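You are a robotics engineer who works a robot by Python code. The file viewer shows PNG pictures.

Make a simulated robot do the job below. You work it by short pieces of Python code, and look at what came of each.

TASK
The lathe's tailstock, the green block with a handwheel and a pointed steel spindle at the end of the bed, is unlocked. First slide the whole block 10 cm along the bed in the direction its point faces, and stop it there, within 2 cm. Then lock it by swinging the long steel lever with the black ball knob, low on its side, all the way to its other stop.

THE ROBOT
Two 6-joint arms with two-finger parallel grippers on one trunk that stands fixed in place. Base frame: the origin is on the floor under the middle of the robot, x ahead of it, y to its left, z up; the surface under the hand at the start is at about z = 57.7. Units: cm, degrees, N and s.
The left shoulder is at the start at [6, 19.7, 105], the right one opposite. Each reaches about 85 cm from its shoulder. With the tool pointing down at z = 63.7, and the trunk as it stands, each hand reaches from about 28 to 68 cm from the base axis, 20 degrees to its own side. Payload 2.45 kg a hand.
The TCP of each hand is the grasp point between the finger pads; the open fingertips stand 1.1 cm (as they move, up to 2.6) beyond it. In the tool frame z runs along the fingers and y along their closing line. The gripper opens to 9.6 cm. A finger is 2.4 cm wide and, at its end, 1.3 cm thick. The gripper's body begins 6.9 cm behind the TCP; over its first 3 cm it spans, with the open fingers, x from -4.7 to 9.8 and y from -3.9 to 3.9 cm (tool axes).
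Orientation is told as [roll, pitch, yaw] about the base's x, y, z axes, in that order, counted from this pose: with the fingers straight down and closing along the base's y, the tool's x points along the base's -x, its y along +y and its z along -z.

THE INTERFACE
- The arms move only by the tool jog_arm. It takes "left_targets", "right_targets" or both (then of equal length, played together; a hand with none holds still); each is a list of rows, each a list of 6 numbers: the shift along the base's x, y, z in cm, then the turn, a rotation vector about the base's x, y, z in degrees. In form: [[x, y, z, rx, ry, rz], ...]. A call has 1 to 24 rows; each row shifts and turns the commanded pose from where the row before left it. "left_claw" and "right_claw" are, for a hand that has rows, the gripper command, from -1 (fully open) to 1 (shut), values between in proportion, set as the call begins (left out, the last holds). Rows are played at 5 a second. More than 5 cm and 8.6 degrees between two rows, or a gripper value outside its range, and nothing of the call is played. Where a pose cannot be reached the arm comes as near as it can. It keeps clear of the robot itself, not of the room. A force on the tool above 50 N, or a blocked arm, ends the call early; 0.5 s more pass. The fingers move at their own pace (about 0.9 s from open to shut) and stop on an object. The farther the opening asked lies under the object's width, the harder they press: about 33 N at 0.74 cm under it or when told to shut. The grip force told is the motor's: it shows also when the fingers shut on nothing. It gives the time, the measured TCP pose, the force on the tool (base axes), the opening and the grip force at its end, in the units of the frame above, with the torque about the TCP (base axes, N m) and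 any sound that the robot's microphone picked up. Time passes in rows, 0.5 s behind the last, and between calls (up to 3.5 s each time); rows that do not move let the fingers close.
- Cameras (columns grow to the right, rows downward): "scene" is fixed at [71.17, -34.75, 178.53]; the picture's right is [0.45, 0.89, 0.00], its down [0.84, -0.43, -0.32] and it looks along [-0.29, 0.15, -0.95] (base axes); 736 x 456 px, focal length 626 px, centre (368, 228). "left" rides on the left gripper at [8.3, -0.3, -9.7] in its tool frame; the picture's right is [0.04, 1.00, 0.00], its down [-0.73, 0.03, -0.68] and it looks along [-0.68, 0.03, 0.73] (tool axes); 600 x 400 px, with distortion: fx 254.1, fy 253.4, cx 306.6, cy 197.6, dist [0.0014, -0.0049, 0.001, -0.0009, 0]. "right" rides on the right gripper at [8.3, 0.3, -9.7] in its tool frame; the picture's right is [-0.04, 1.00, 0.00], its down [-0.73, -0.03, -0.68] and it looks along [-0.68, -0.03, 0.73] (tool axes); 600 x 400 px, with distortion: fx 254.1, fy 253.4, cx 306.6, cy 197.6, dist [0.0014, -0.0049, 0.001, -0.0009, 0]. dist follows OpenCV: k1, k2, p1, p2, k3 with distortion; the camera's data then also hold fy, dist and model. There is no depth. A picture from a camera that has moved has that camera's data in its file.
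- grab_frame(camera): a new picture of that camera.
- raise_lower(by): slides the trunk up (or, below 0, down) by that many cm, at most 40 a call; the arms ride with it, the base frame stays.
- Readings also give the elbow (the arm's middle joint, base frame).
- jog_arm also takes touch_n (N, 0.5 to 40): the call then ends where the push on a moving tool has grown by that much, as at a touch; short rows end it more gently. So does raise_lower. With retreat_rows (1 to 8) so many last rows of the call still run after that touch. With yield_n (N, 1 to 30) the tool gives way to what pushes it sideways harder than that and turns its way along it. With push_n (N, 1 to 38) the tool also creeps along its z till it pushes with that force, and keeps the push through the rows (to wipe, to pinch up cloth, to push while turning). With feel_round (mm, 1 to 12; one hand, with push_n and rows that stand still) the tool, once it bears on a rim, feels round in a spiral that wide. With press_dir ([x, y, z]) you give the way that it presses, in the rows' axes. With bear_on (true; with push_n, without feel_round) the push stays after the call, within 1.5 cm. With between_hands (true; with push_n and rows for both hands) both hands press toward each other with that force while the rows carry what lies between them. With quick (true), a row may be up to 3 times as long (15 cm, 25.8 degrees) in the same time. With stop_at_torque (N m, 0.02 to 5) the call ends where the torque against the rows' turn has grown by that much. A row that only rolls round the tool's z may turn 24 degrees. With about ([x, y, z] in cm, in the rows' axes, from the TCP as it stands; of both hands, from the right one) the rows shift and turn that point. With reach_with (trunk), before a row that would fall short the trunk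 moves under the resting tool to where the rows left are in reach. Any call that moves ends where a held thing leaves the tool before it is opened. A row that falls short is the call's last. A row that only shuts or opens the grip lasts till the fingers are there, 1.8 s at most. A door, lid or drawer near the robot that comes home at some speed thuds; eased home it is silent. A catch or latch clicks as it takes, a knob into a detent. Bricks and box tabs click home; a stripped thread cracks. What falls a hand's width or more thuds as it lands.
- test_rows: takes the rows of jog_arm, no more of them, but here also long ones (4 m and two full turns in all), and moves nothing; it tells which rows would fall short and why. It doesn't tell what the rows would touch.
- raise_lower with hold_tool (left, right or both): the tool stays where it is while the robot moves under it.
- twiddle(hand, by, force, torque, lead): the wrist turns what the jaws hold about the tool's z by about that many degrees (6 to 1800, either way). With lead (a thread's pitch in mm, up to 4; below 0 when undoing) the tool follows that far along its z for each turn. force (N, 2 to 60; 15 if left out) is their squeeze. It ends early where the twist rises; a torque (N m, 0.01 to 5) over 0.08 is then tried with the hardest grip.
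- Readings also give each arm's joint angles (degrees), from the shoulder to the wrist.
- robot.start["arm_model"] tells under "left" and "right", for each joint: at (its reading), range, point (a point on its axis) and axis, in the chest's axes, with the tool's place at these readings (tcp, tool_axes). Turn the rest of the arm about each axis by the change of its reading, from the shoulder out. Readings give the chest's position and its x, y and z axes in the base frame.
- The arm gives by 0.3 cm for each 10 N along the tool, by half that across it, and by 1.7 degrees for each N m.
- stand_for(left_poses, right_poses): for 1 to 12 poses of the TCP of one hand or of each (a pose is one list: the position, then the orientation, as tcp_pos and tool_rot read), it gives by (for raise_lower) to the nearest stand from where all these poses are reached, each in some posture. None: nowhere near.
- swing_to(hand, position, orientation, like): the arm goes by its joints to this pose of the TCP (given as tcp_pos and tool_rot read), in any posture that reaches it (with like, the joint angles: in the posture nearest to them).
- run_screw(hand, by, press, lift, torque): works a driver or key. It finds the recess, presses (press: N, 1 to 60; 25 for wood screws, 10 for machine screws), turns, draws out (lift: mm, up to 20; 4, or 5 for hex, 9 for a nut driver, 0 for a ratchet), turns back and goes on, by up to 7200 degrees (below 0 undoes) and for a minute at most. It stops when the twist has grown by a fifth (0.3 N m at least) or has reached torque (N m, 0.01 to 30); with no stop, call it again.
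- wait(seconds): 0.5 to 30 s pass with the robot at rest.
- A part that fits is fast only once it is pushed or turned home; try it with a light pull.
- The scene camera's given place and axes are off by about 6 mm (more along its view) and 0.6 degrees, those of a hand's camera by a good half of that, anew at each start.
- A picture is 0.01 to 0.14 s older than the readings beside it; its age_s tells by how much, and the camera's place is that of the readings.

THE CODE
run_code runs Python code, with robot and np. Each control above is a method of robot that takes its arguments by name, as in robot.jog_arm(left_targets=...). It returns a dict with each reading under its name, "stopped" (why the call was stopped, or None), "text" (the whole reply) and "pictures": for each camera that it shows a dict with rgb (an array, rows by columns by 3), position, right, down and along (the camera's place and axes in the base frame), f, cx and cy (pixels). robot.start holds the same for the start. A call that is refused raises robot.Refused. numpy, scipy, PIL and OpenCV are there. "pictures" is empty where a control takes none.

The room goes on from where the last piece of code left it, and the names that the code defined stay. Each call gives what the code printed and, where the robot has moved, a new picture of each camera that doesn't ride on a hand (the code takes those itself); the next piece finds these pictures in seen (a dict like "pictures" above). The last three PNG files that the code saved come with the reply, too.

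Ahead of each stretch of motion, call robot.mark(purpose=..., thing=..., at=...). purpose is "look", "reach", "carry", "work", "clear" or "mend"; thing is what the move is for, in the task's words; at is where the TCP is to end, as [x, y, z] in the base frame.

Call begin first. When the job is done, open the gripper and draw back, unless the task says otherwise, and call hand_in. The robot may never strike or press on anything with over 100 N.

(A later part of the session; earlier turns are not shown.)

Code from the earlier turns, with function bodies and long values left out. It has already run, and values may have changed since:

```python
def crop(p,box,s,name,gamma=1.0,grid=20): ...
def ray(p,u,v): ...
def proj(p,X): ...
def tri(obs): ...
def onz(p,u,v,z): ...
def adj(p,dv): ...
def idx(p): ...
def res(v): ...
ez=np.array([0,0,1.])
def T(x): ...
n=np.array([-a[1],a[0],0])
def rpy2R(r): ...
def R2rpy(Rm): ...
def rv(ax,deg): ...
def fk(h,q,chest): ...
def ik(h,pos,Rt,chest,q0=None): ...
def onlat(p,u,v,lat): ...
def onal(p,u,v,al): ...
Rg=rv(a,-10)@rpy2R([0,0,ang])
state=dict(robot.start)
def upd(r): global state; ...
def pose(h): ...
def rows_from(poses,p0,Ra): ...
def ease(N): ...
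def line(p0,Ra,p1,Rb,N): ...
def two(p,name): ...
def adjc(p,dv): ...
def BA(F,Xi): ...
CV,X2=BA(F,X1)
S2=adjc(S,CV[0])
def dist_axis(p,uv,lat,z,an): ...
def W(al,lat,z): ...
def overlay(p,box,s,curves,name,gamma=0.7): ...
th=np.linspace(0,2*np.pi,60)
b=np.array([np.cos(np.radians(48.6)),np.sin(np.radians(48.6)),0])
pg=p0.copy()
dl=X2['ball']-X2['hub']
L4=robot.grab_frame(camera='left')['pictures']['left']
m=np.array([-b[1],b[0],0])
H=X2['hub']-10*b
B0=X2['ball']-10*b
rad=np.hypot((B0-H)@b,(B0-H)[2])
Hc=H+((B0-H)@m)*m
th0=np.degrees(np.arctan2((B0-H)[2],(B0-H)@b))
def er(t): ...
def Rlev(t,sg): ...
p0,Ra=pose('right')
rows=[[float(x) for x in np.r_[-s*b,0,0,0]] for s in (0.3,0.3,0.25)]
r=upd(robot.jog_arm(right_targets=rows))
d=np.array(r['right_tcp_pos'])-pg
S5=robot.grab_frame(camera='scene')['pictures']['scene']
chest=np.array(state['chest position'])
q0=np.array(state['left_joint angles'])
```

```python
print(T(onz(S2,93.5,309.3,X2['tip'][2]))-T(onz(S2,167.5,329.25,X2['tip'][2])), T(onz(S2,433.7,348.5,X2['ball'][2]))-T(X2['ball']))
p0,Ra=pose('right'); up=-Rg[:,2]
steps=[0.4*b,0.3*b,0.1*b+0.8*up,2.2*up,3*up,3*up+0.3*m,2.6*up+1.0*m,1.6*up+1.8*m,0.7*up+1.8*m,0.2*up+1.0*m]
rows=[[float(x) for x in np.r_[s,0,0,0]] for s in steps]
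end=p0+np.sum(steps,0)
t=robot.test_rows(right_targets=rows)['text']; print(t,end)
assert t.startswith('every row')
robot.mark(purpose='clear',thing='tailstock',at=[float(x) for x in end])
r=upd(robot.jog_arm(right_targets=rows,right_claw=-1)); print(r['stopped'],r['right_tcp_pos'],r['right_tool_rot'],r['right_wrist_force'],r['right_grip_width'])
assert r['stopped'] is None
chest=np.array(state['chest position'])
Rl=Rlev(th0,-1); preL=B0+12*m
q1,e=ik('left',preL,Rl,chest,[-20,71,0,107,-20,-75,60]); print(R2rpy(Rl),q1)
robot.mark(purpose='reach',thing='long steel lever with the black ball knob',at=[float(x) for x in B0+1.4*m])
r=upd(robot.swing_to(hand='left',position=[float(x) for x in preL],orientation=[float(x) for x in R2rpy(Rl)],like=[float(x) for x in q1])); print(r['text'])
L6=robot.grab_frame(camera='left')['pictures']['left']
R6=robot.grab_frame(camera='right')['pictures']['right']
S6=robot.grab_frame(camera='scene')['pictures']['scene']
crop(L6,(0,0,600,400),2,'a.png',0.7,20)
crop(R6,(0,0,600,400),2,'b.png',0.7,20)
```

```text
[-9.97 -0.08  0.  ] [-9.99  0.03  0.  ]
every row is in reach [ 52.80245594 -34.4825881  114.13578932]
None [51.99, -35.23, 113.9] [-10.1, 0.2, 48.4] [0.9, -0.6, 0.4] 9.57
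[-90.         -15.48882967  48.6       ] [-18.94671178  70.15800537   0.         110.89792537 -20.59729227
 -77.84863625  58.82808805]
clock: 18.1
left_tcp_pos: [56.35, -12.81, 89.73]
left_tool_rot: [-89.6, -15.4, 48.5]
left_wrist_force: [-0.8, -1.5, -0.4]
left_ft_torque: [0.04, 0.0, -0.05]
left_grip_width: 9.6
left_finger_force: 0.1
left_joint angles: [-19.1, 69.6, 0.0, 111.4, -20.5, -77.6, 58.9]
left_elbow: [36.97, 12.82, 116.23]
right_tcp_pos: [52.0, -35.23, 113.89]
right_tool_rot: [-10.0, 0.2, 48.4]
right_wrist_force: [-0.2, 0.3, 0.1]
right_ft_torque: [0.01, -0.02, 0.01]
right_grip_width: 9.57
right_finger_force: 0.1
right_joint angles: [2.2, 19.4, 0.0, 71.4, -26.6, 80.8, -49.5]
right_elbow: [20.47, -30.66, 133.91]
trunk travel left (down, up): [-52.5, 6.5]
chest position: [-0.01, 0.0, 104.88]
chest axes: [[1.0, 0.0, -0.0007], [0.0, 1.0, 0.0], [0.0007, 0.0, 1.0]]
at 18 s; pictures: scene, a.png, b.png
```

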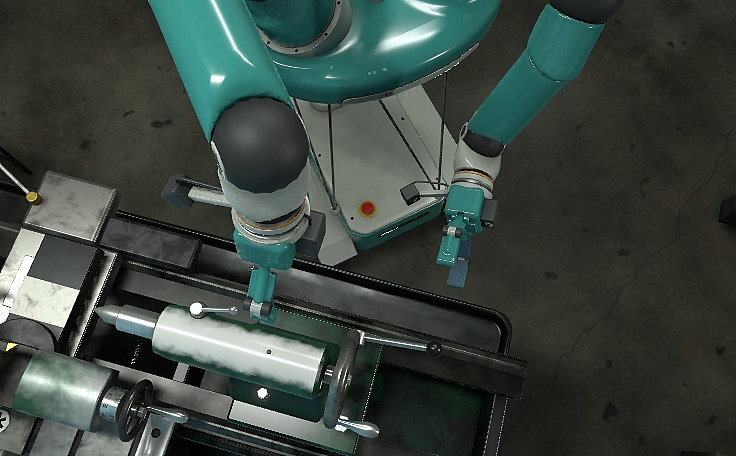

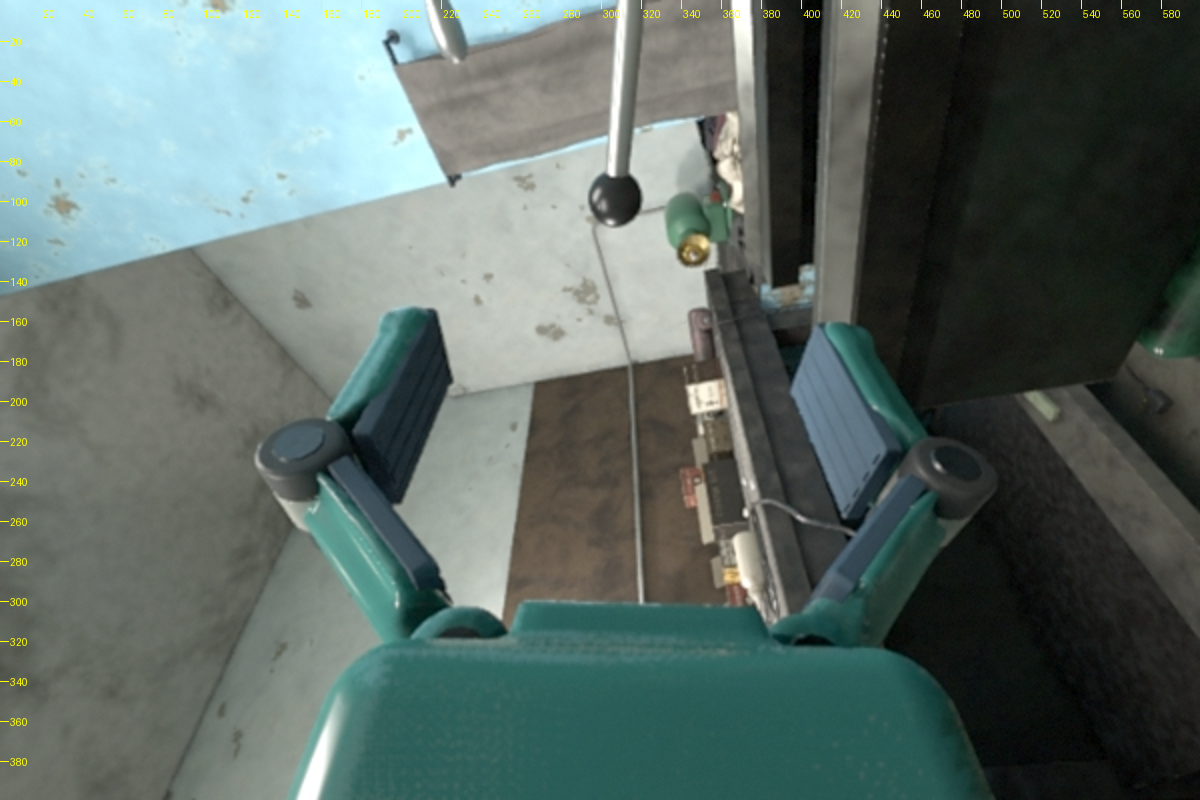

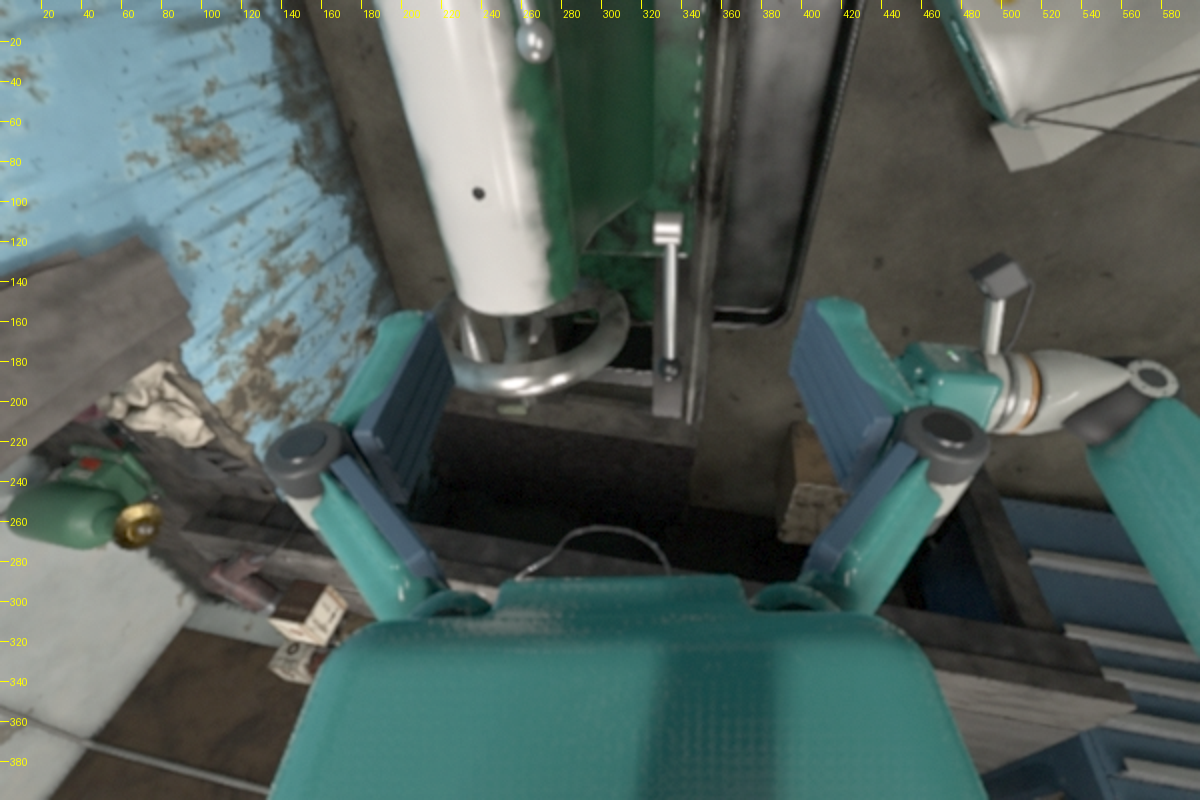

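```python
L6c=adjc(L6,CV[1]);R6c=adjc(R6,CV[2]);L4c=adjc(L4,CV[1])
print(proj(L6c,B0),proj(R6c,B0),proj(S2,B0),proj(R6c,H))
Bn,e=tri([(L6c,(307.0,99.0)),(R6c,(334.3,184)),(S2,(433.7,348.5))]); print(Bn,T(Bn),e)
print(T(onz(S2,268.7,351.5,X2['oil'][2]))-T(X2['oil']))
crop(L6,(260,0,360,130),7,'a.png',0.7,10)
crop(R6,(270,90,370,210),8,'b.png',0.7,10)
# hub outer face in the earlier left view (travel 9.13)
print(T(onlat(L4c,155.5,136.2,7.6))+[9.13,0,0], T(onlat(L4c,155.5,136.2,7.8))+[9.13,0,0])
print('rod',T(onlat(L6c,314,2,6.8)),T(onlat(L6c,308.5,80,7.2)))
```

```text
[309.80277933  97.15203725] [335.58289384 184.08795371] [433.47978585 348.96529296] [335.44026915 113.48125916]
[ 65.3887472  -20.85322438  89.92738845] [ 9.81  7.21 89.93] [array([ 0.4, -1.6]), array([0.8, 0.8]), array([-0.2,  0.7])]
[-9.9   0.01  0.  ]
[ 8.97  7.6  87.04] [ 8.99  7.8  87.27]
rod [ 3.61  6.8  88.02] [ 8.45  7.2  89.52]
at 18 s; pictures: a.png, b.png
```

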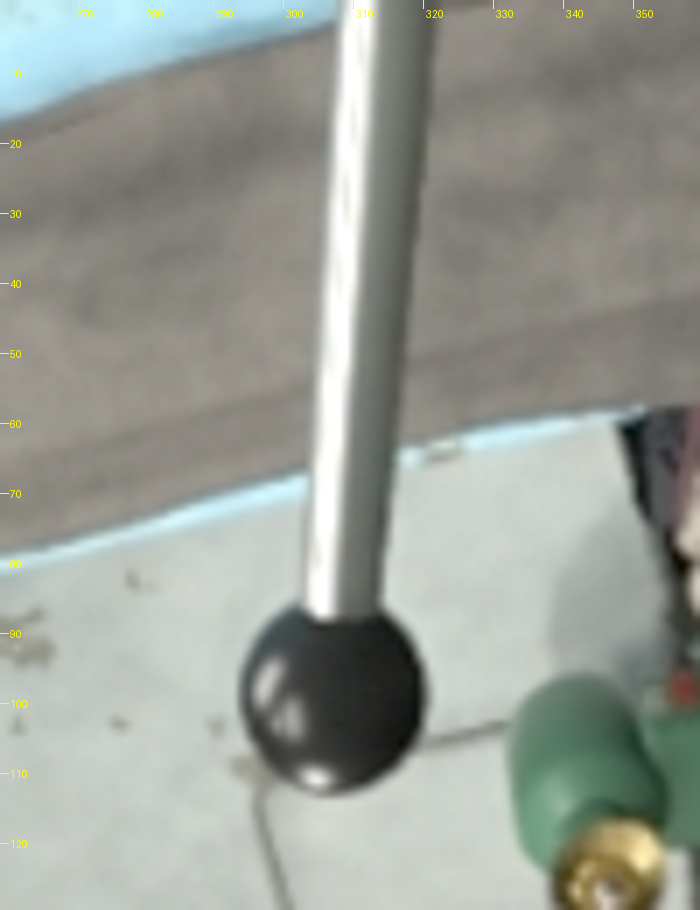

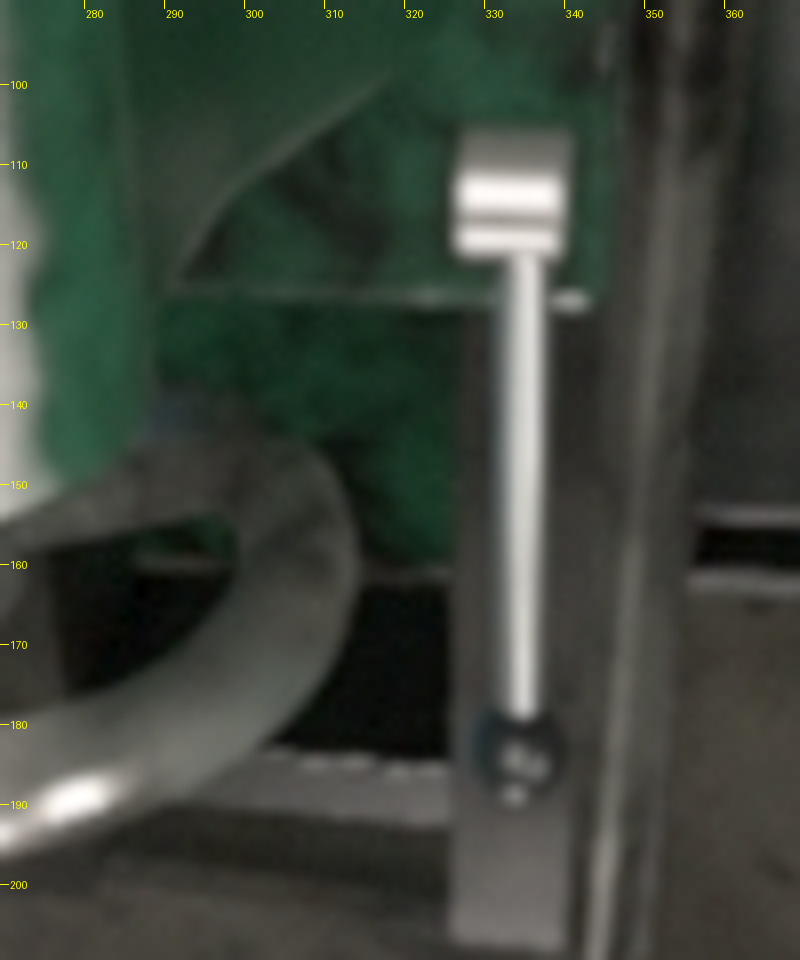

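```python
B1=W(9.9,7.2,89.95); H1=W(-1.35,7.0,86.75); H1=H1+((B1-H1)@m)*m
rad=np.linalg.norm(B1-H1); th0=np.degrees(np.arctan2((B1-H1)[2],(B1-H1)@b)); print(rad,th0)
p0,Ra=pose('left'); tg=B1+1.55*m
rows=rows_from(line(p0,Ra,tg,Rlev(th0,-1),7),p0,Ra)
t=robot.test_rows(left_targets=rows)['text']; print(t); assert t.startswith('every row')
robot.mark(purpose='reach',thing='long steel lever with the black ball knob',at=[float(x) for x in tg])
r=upd(robot.jog_arm(left_targets=rows,left_claw=-0.1)); print(tg,r['stopped'],r['left_tcp_pos'],r['left_tool_rot'],r['left_wrist_force'],r['left_grip_width'], T(r['left_tcp_pos']))
L7=robot.grab_frame(camera='left')['pictures']['left']; L7c=adjc(L7,CV[1])
print(proj(L7c,B1))
overlay(L7c,(150,50,450,300),4,[[B1],[np.array(r['left_tcp_pos'])-1.55*m]],'a.png')
```

```text
11.696865657244771 15.877264123890235
every row is in reach
[ 64.2947574  -19.76997526  89.95      ] None [64.31, -19.88, 89.9] [-90.2, -15.9, 48.5] [0.4, 0.1, -0.4] 5.24 [ 9.82  8.67 89.9 ]
[310.859704   173.99351915]
at 20 s; pictures: scene, a.png
```

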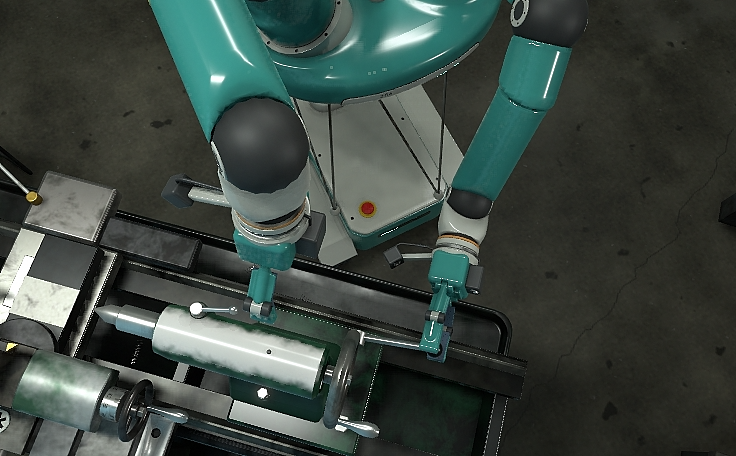

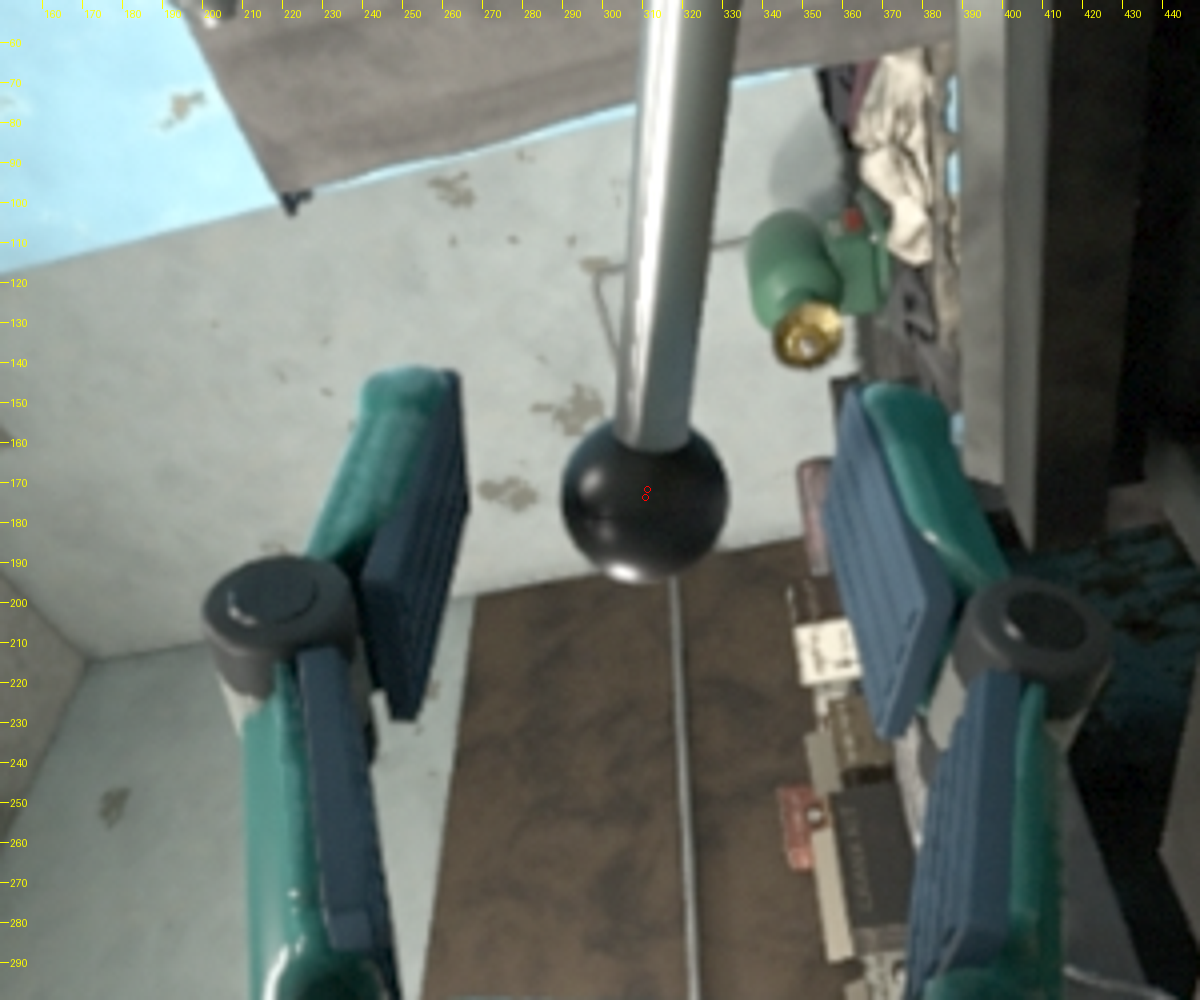

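```python
r=upd(robot.jog_arm(left_targets=[[0]*6],left_claw=1)); print(r['stopped'],r['left_tcp_pos'],r['left_tool_rot'],r['left_wrist_force'],r['left_grip_width'],r['left_finger_force'], T(r['left_tcp_pos']))
R8=robot.grab_frame(camera='right')['pictures']['right']; R8c=adjc(R8,CV[2])
S8=robot.grab_frame(camera='scene')['pictures']['scene']
p0,Ra=pose('left')
tipc=p0-2.6*m
arc=[H1+rad*er(t)+((tipc-H1)@m)*m for t in np.linspace(th0,110,30)]
whl=[W(-0.8,-0.65+6.15*np.cos(t),99.6+6.15*np.sin(t)) for t in th]
overlay(R8c,(260,90,420,240),6,[arc,whl],'a.png')
overlay(S2|{'rgb':S8['rgb']},(320,280,480,400),7,[arc,whl],'b.png')
print(T(tipc))
```

```text
None [64.27, -19.91, 89.89] [-90.7, -16.1, 48.5] [-0.1, 0.2, 1.3] 2.38 32.3 [ 9.77  8.68 89.89]
[ 9.78  6.08 89.89]
at 21 s; pictures: scene, a.png, b.png
```

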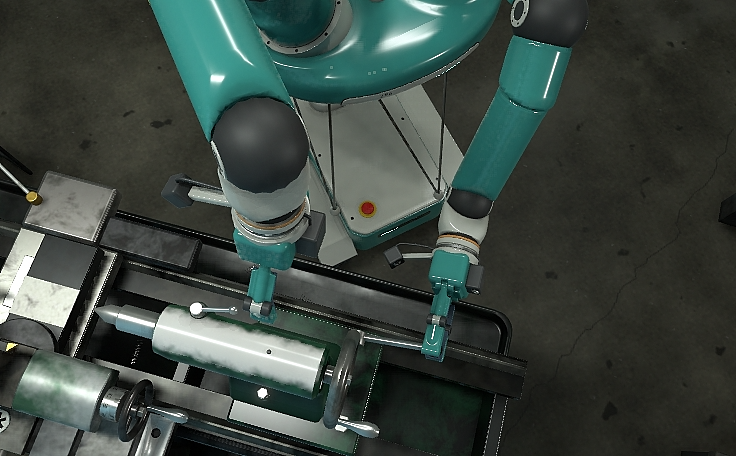

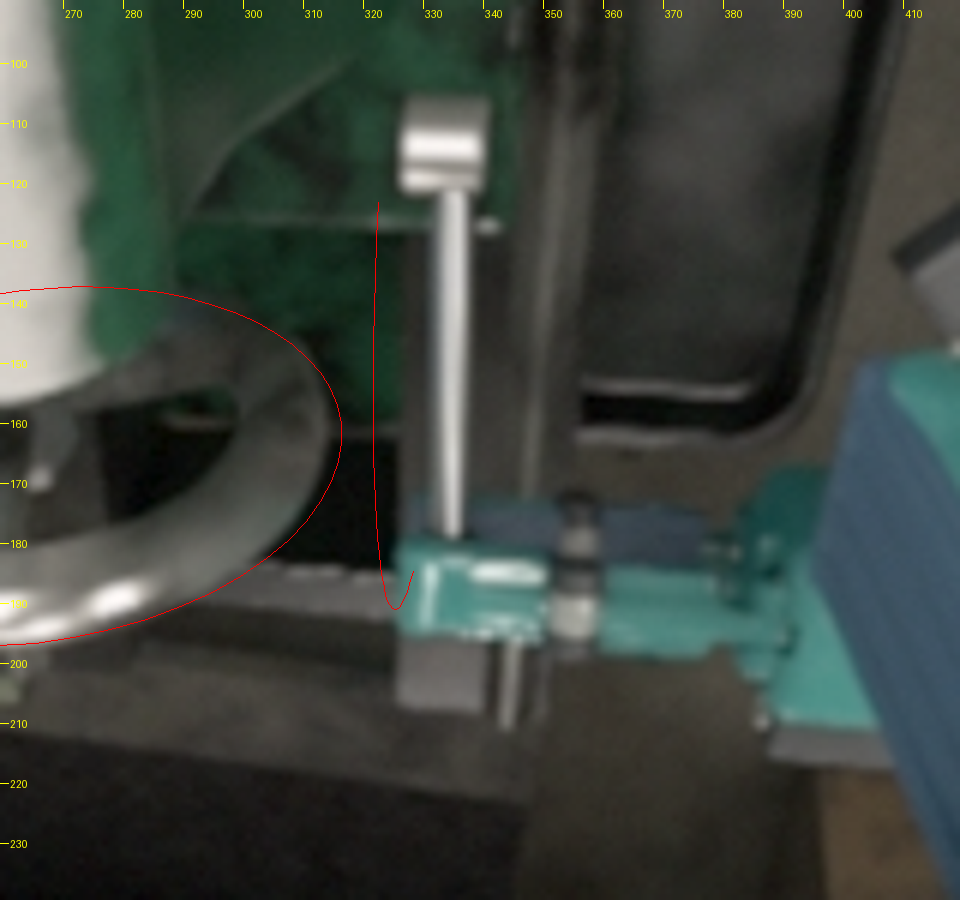

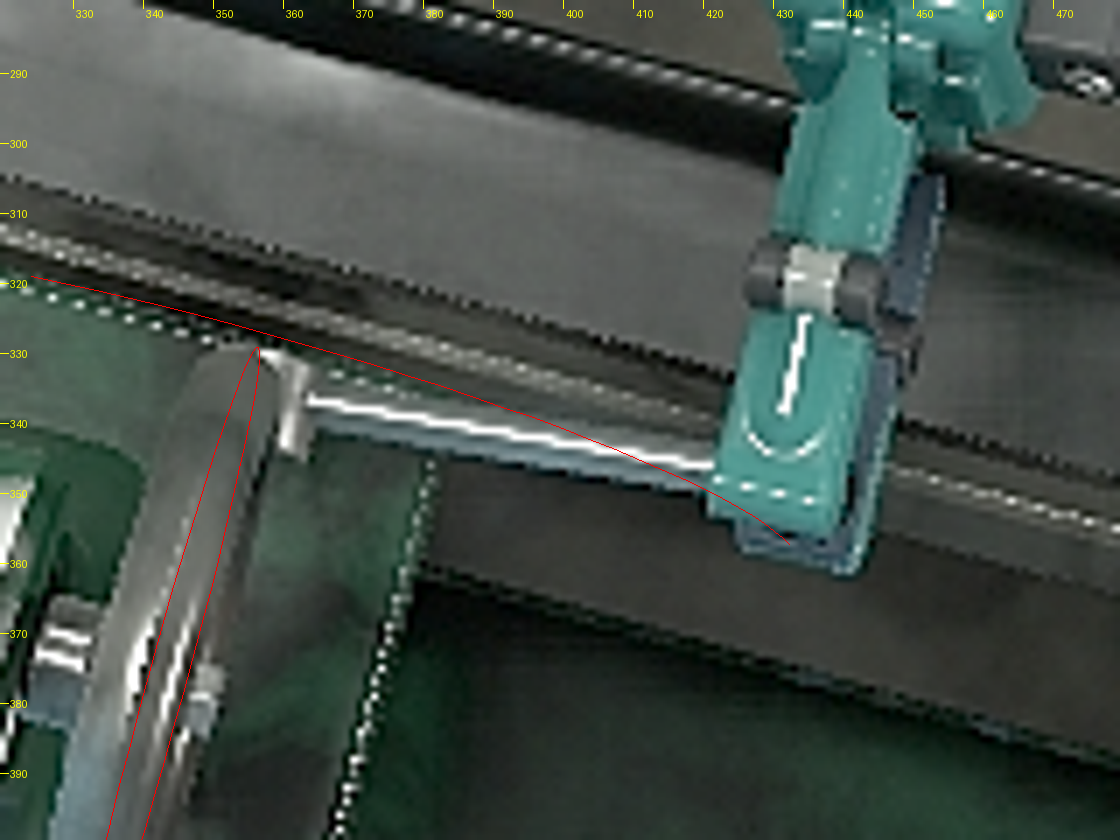

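```python
def lev_state():
    p,Rm=pose('left'); d=p-H1; t=np.degrees(np.arctan2(d[2],d@b)); f=np.array(state.get('left_wrist_force'))
    et=er(t+90)
    print('angle %.1f radius %.2f lat %.2f | Ft %.1f Fr %.1f Fl %.1f | grip %.2f'%(t,np.hypot(d[2],d@b),d@m,f@et,f@er(t),f@m,state['left_grip_width']),state['left_tool_rot'],state['left_ft_torque'])
    return t
def arc_rows(t0,t1,N,r_=None):
    r_=r_ or rad
    ps=[(H1+r_*er(t)+1.5*m,Rlev(t,-1)) for t in np.linspace(t0,t1,N+1)]
    return rows_from(ps[1:],*ps[0]),ps[-1][0]
t0=lev_state()
rows,end=arc_rows(t0,70,22,11.6)
t=robot.test_rows(left_targets=rows)['text']; print(t); assert t.startswith('every row')
robot.mark(purpose='work',thing='long steel lever with the black ball knob',at=[float(x) for x in end])
r=upd(robot.jog_arm(left_targets=rows,touch_n=14)); print(r['text']); lev_state()
R9=robot.grab_frame(camera='right')['pictures']['right']; L9=robot.grab_frame(camera='left')['pictures']['left']
crop(R9,(200,60,440,260),5,'a.png',0.7,10); crop(L9,(0,0,600,400),2,'b.png',0.7,20)
```

```text
angle 15.8 radius 11.56 lat 1.48 | Ft 1.2 Fr 0.4 Fl 0.2 | grip 2.38 [-90.7, -16.1, 48.5] [-0.11, -0.08, -0.05]
left hand would fall short: row 17, 18, 19, 20, 21, 22 (row 17: the arm would meet the robot's body; short by 0.4 cm and 2.0 degrees; no clear posture reaches the last pose from here; it does with the tool turned by [-3.0, -4.0, -14.0] degrees about the base axes; with reach_with the robot looks for a place from which the rows are in reach)
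Traceback (most recent call last):
  File "code21", line 13, in <module>
    t=robot.test_rows(left_targets=rows)['text']; print(t); assert t.startswith('every row')
                                                                   ~~~~~~~~~~~~^^^^^^^^^^^^^
AssertionError
at 21 s; pictures: scene
```

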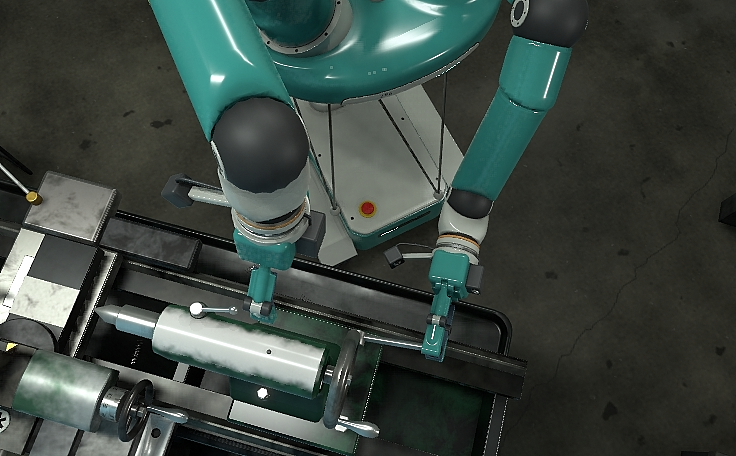

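```python
def P6(p,Rm): return [float(x) for x in np.r_[p,R2rpy(Rm)]]
pr,Rr=pose('right')
for tm in (55,60,70,80,90,100,110):
    lp=[P6(H1+11.6*er(t)+1.5*m,Rlev(t,-1)) for t in np.linspace(15.8,tm,6)]
    s1=robot.stand_for(left_poses=lp); s2=robot.stand_for(left_poses=lp,right_poses=[P6(pr,Rr)])
    print(tm,s1['text'],'|',s2['text'])
chest=np.array(state['chest position'])
for dz in (6,0,-5,-10,-15,-20,-25):
    q=state['left_joint angles']; out=[]
    for t in (16,55,75,90,105):
        q,e=ik('left',H1+11.6*er(t)+1.5*m,Rlev(t,-1),chest+[0,0,dz],q); out.append(q[[0,1,3,5]].round(0).astype(int).tolist())
    qr,e=ik('right',pr,Rr,chest+[0,0,dz],state['right_joint angles'])
    print(dz,out,'R',qr.round(0),round(e,1))
```

```text
55 by: -10.0 | by: None
60 by: -20.0 | by: None
70 by: None | by: None
80 by: None | by: None
code22:5: UserWarning: Gimbal lock detected. Setting third angle to zero since it is not possible to uniquely determine all angles.
  lp=[P6(H1+11.6*er(t)+1.5*m,Rlev(t,-1)) for t in np.linspace(15.8,tm,6)]
90 by: None | by: None
100 by: None | by: None
110 by: None | by: None
6 [[-21, 87, 77, -62], [-29, 79, 86, -62], [-34, 77, 88, -63], [-38, 78, 88, -63], [-42, 80, 87, -64]] R [  5.  20.   0.  82. -28.  70. -47.] 0.0
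0 [[-24, 78, 84, -60], [-31, 70, 91, -58], [-36, 69, 92, -58], [-40, 70, 92, -59], [-44, 71, 91, -59]] R [  2.  20.   0.  71. -27.  81. -49.] 0.0
-5 [[-26, 71, 88, -57], [-33, 64, 92, -54], [-38, 63, 93, -53], [-42, 63, 93, -54], [-45, 65, 93, -55]] R [ -0.  22.   0.  59. -27.  91. -52.] 0.0
-10 [[-27, 65, 90, -53], [-35, 58, 93, -48], [-40, 57, 93, -47], [-43, 58, 93, -48], [-47, 59, 92, -49]] R [ -2.  27.   0.  40. -28. 104. -56.] 0.0
-15 [[-29, 59, 91, -47], [-37, 53, 92, -42], [-41, 52, 92, -41], [-45, 53, 91, -41], [-48, 54, 91, -43]] R [ -5.  33.   0.  19. -32. 115. -62.] 1.3
-20 [[-31, 54, 90, -41], [-38, 49, 89, -35], [-43, 48, 88, -33], [-46, 49, 88, -34], [-49, 50, 88, -36]] R [ -9.  32.   0.  15. -35. 115. -63.] 3.8
-25 [[-33, 49, 88, -35], [-40, 45, 85, -27], [-44, 45, 84, -26], [-48, 46, 83, -27], [-51, 47, 83, -28]] R [-12.  29.   0.  13. -39. 113. -64.] 6.4
at 21 s; pictures: scene
```

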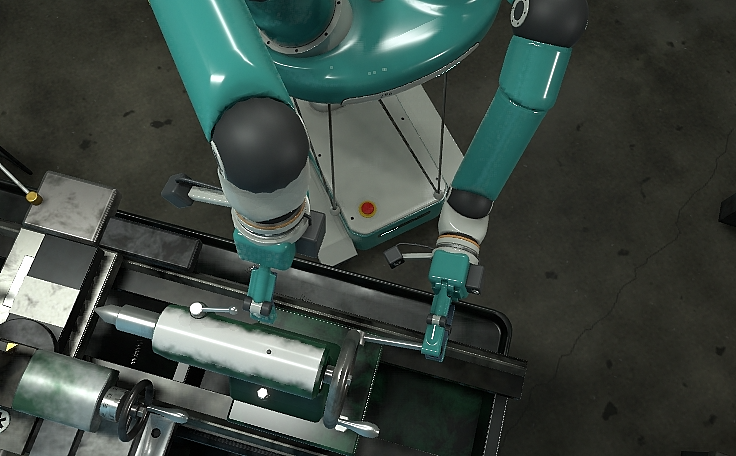

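```python
import warnings; warnings.filterwarnings('ignore')
def lean_pose(t,yaw,pit,depth=1.5,r_=11.6):
    # tool z: yaw (wrist toward +b), pit (wrist up); closing line kept square to the rod
    z=-(np.cos(np.radians(pit))*(np.cos(np.radians(yaw))*m+np.sin(np.radians(yaw))*b)+np.sin(np.radians(pit))*ez)
    y=np.cross(z,-er(t)); y/=np.linalg.norm(y); x=np.cross(y,z)
    return H1+r_*er(t)-depth*z, np.array([x,y,z]).T
p0,Ra=pose('left')
def reach(t,yaw,pit):
    ps=[lean_pose(15.8+(t-15.8)*s,yaw*s,pit*s) for s in np.linspace(0,1,7)[1:]]
    tx=robot.test_rows(left_targets=rows_from(ps,p0,Ra))['text']
    return tx.startswith('every row')
chest=np.array(state['chest position'])
for t in (60,70,80,90,100):
    o=[]
    for pit in (-15,0,15,30):
        for yaw in range(0,50,4):
            if reach(t,yaw,pit):
                q,e=ik('left',*lean_pose(t,yaw,pit),chest,state['left_joint angles']); o.append((pit,yaw,q[[0,1,3]].round(0).tolist())); break
    print(t,o)
```

```text
60 [(-15, 4, [-29.0, 79.0, 84.0]), (0, 4, [-31.0, 70.0, 90.0]), (15, 4, [-33.0, 63.0, 90.0]), (30, 4, [-35.0, 60.0, 83.0])]
70 [(-15, 12, [-27.0, 78.0, 83.0]), (0, 8, [-31.0, 69.0, 90.0]), (15, 8, [-34.0, 62.0, 90.0]), (30, 12, [-35.0, 60.0, 81.0])]
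80 [(-15, 16, [-28.0, 78.0, 82.0]), (0, 12, [-32.0, 68.0, 90.0]), (15, 12, [-34.0, 62.0, 89.0]), (30, 16, [-35.0, 60.0, 80.0])]
90 [(-15, 24, [-27.0, 79.0, 78.0]), (0, 20, [-31.0, 69.0, 87.0]), (15, 20, [-33.0, 63.0, 86.0]), (30, 24, [-35.0, 61.0, 76.0])]
100 [(-15, 28, [-28.0, 80.0, 76.0]), (0, 24, [-31.0, 70.0, 85.0]), (15, 28, [-32.0, 65.0, 82.0]), (30, 36, [-33.0, 65.0, 67.0])]
at 21 s; pictures: scene
```

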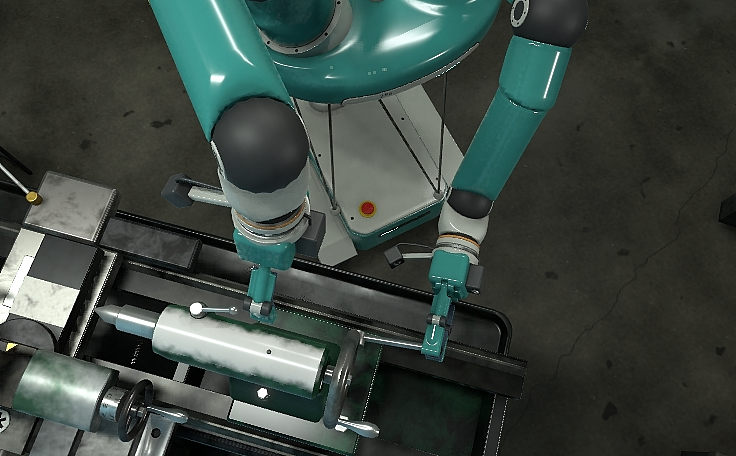

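```python
def yw(t): return 21*((t-15.8)/74.2)**2
def arc_rows(t0,t1,N):
    ps=[lean_pose(t,yw(t),0) for t in np.linspace(t0,t1,N+1)]
    return rows_from(ps[1:],*ps[0]),ps[-1][0]
def lev_state():
    p,Rm=pose('left'); d=p+1.5*Rm[:,2]-H1; t=np.degrees(np.arctan2(d[2],d@b)); f=np.array(state.get('left_wrist_force'))
    print('angle %.1f radius %.2f lat %.2f | Ft %.1f Fr %.1f Fl %.1f | grip %.2f %.1f'%(t,np.hypot(d[2],d@b),d@m,f@er(t+90),f@er(t),f@m,state['left_grip_width'],state['left_finger_force']),state['left_tool_rot'],state['left_ft_torque'])
    return t
rows,end=arc_rows(15.8,72,22)
t=robot.test_rows(left_targets=rows)['text']; print(t); assert t.startswith('every row')
robot.mark(purpose='work',thing='long steel lever with the black ball knob',at=[float(x) for x in end])
r=upd(robot.jog_arm(left_targets=rows,left_claw=0.57,touch_n=14)); print(r['text']); lev_state()
R9=robot.grab_frame(camera='right')['pictures']['right']; L9=robot.grab_frame(camera='left')['pictures']['left']
crop(R9,(200,60,440,260),5,'a.png',0.7,10); crop(L9,(0,0,600,400),2,'b.png',0.7,20)
```

```text
every row is in reach
clock: 25.2
left_tcp_pos: [61.1, -23.58, 96.56]
left_tool_rot: [-89.7, -59.9, 41.4]
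left_wrist_force: [-0.5, -2.1, -4.1]
left_ft_torque: [0.1, -0.05, -0.06]
left_grip_width: 2.38
left_finger_force: 11.3
left_joint angles: [-28.9, 69.2, 0.0, 90.0, -21.0, -55.4, 24.0]
left_elbow: [34.69, 7.7, 118.42]
right_tcp_pos: [52.1, -35.3, 113.9]
right_tool_rot: [-10.0, 0.2, 48.4]
right_wrist_force: [-0.3, -0.4, 0.2]
right_ft_torque: [0.02, 0.01, 0.04]
right_grip_width: 9.57
right_finger_force: 0.0
right_joint angles: [2.2, 19.4, 0.0, 71.5, -26.6, 80.7, -49.5]
right_elbow: [20.47, -30.66, 133.91]
left joints allow a turn about the tool's z of: [190.0, -140.0]
trunk travel left (down, up): [-52.5, 6.5]
chest position: [0.02, -0.03, 104.89]
chest axes: [[1.0, 0.0, -0.001], [0.0, 1.0, 0.0004], [0.001, -0.0004, 1.0]]
stopped in row 19 (left hand): the force on the tool changed by as much as was asked; the commanded pose now lies on the row's line, as far along as the tool got
angle 58.1 radius 11.55 lat -0.06 | Ft -0.5 Fr -4.5 Fl -1.0 | grip 2.38 11.3 [-89.7, -59.9, 41.4] [0.1, -0.05, -0.06]
at 25 s; pictures: scene, a.png, b.png
```

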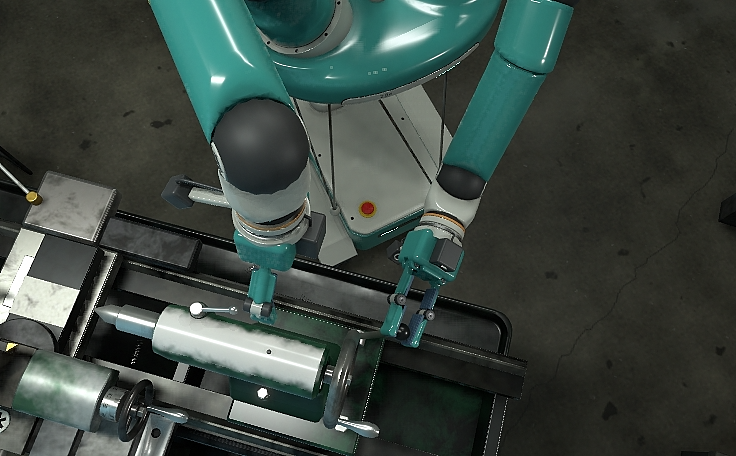

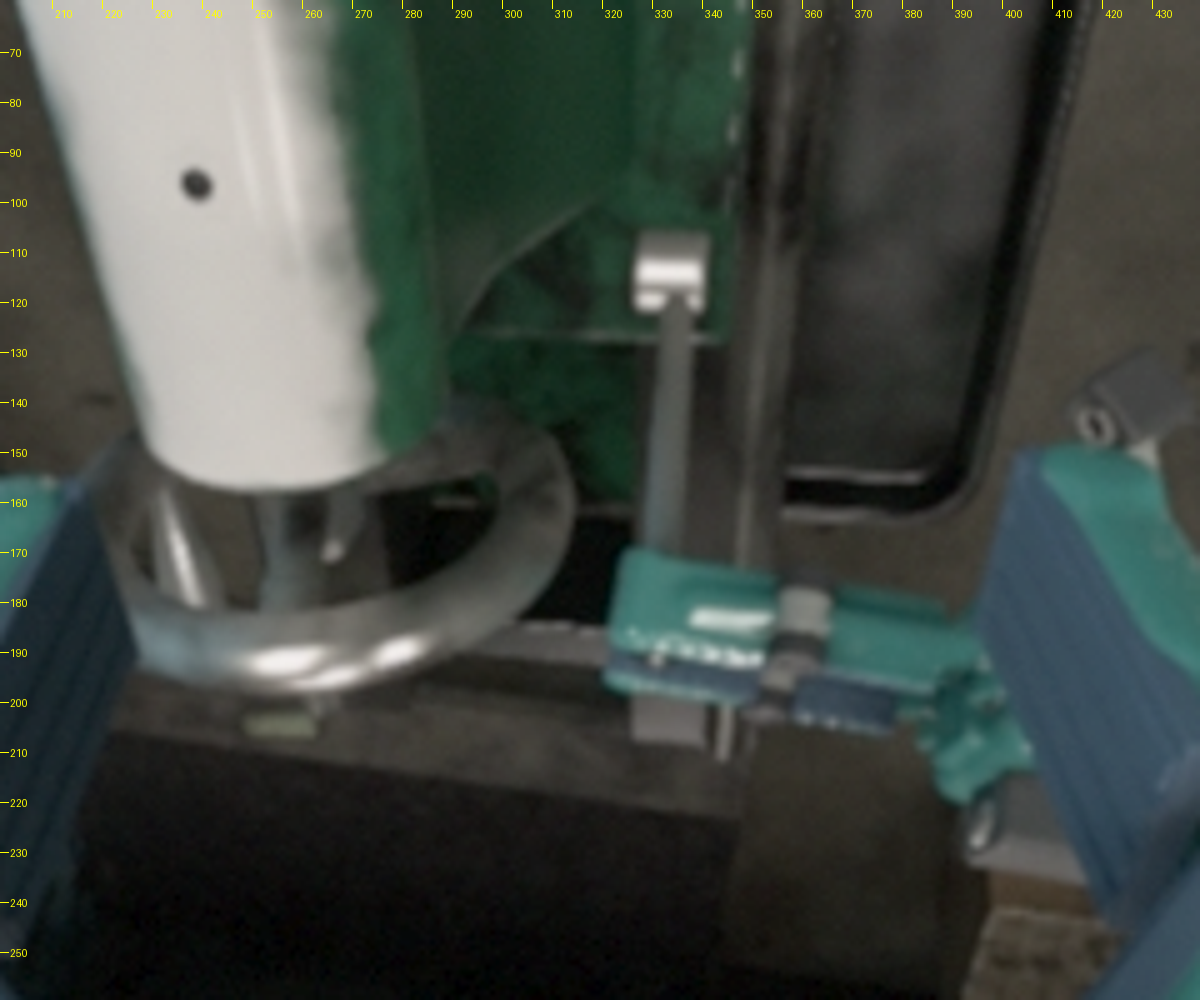

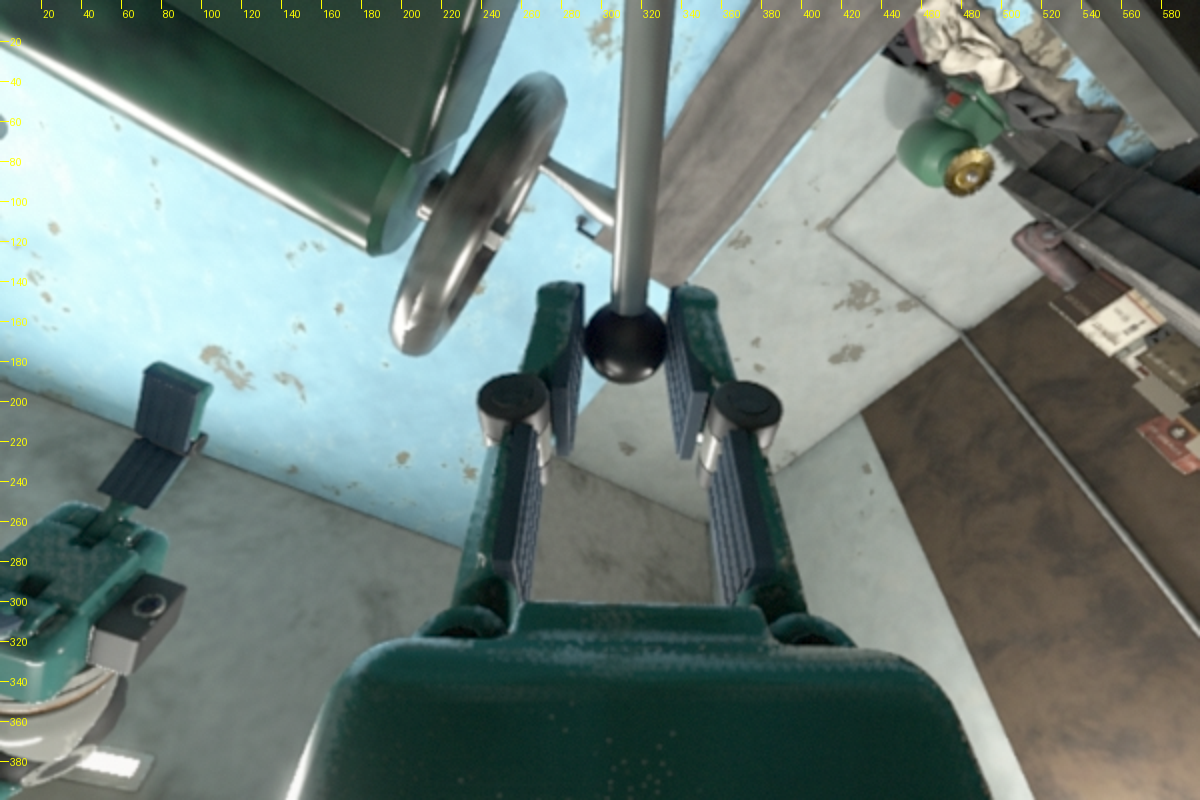

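```python
S9=robot.grab_frame(camera='scene')['pictures']['scene']
t1=lev_state()
rows,end=arc_rows(t1,t1+5,4)
rows+= [[0]*6]*2
t=robot.test_rows(left_targets=rows)['text']; print(t); assert t.startswith('every row')
robot.mark(purpose='work',thing='long steel lever with the black ball knob',at=[float(x) for x in end])
r=upd(robot.jog_arm(left_targets=rows,left_claw=1)); print(r['text']); lev_state()
S10=robot.grab_frame(camera='scene')['pictures']['scene']; L10=robot.grab_frame(camera='left')['pictures']['left']
crop(S9,(300,280,460,400),6,'a.png',0.7,10); crop(S10,(300,280,460,400),6,'b.png',0.7,10); crop(L10,(0,0,600,400),2,'c.png',0.7,20)
```

```text
angle 58.1 radius 11.55 lat -0.06 | Ft -0.5 Fr -4.5 Fl -1.0 | grip 2.38 11.3 [-89.7, -59.9, 41.4] [0.1, -0.05, -0.06]
every row is in reach
clock: 26.4
left_tcp_pos: [60.98, -23.67, 96.52]
left_tool_rot: [-88.7, -63.8, 39.7]
left_wrist_force: [6.5, 7.3, -8.1]
left_mean force: [6.27, 7.76, -8.7]
left_ft_torque: [0.02, 0.37, 0.37]
left_grip_width: 2.38
left_finger_force: 31.7
left_joint angles: [-29.2, 68.8, 0.0, 90.3, -21.5, -54.7, 20.4]
left_elbow: [34.41, 7.78, 118.78]
right_tcp_pos: [52.18, -35.29, 113.9]
right_tool_rot: [-10.0, 0.3, 48.4]
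right_wrist_force: [-0.4, 0.9, 0.3]
right_mean force: [-0.37, -0.72, -0.17]
right_ft_torque: [0.02, -0.01, 0.0]
right_grip_width: 9.57
right_finger_force: 0.0
right_joint angles: [2.2, 19.4, 0.0, 71.5, -26.6, 80.8, -49.5]
right_elbow: [20.47, -30.66, 133.91]
left joints allow a turn about the tool's z of: [190.0, -150.0]
trunk travel left (down, up): [-52.5, 6.5]
chest position: [0.33, 0.04, 104.83]
chest axes: [[1.0, 0.0, -0.0023], [0.0, 1.0, -0.0005], [0.0023, 0.0005, 1.0]]
angle 58.7 radius 11.42 lat -0.03 | Ft -12.6 Fr -1.8 Fl -0.0 | grip 2.38 31.7 [-88.7, -63.8, 39.7] [0.02, 0.37, 0.37]
at 26 s; pictures: scene, a.png, b.png, c.png
```

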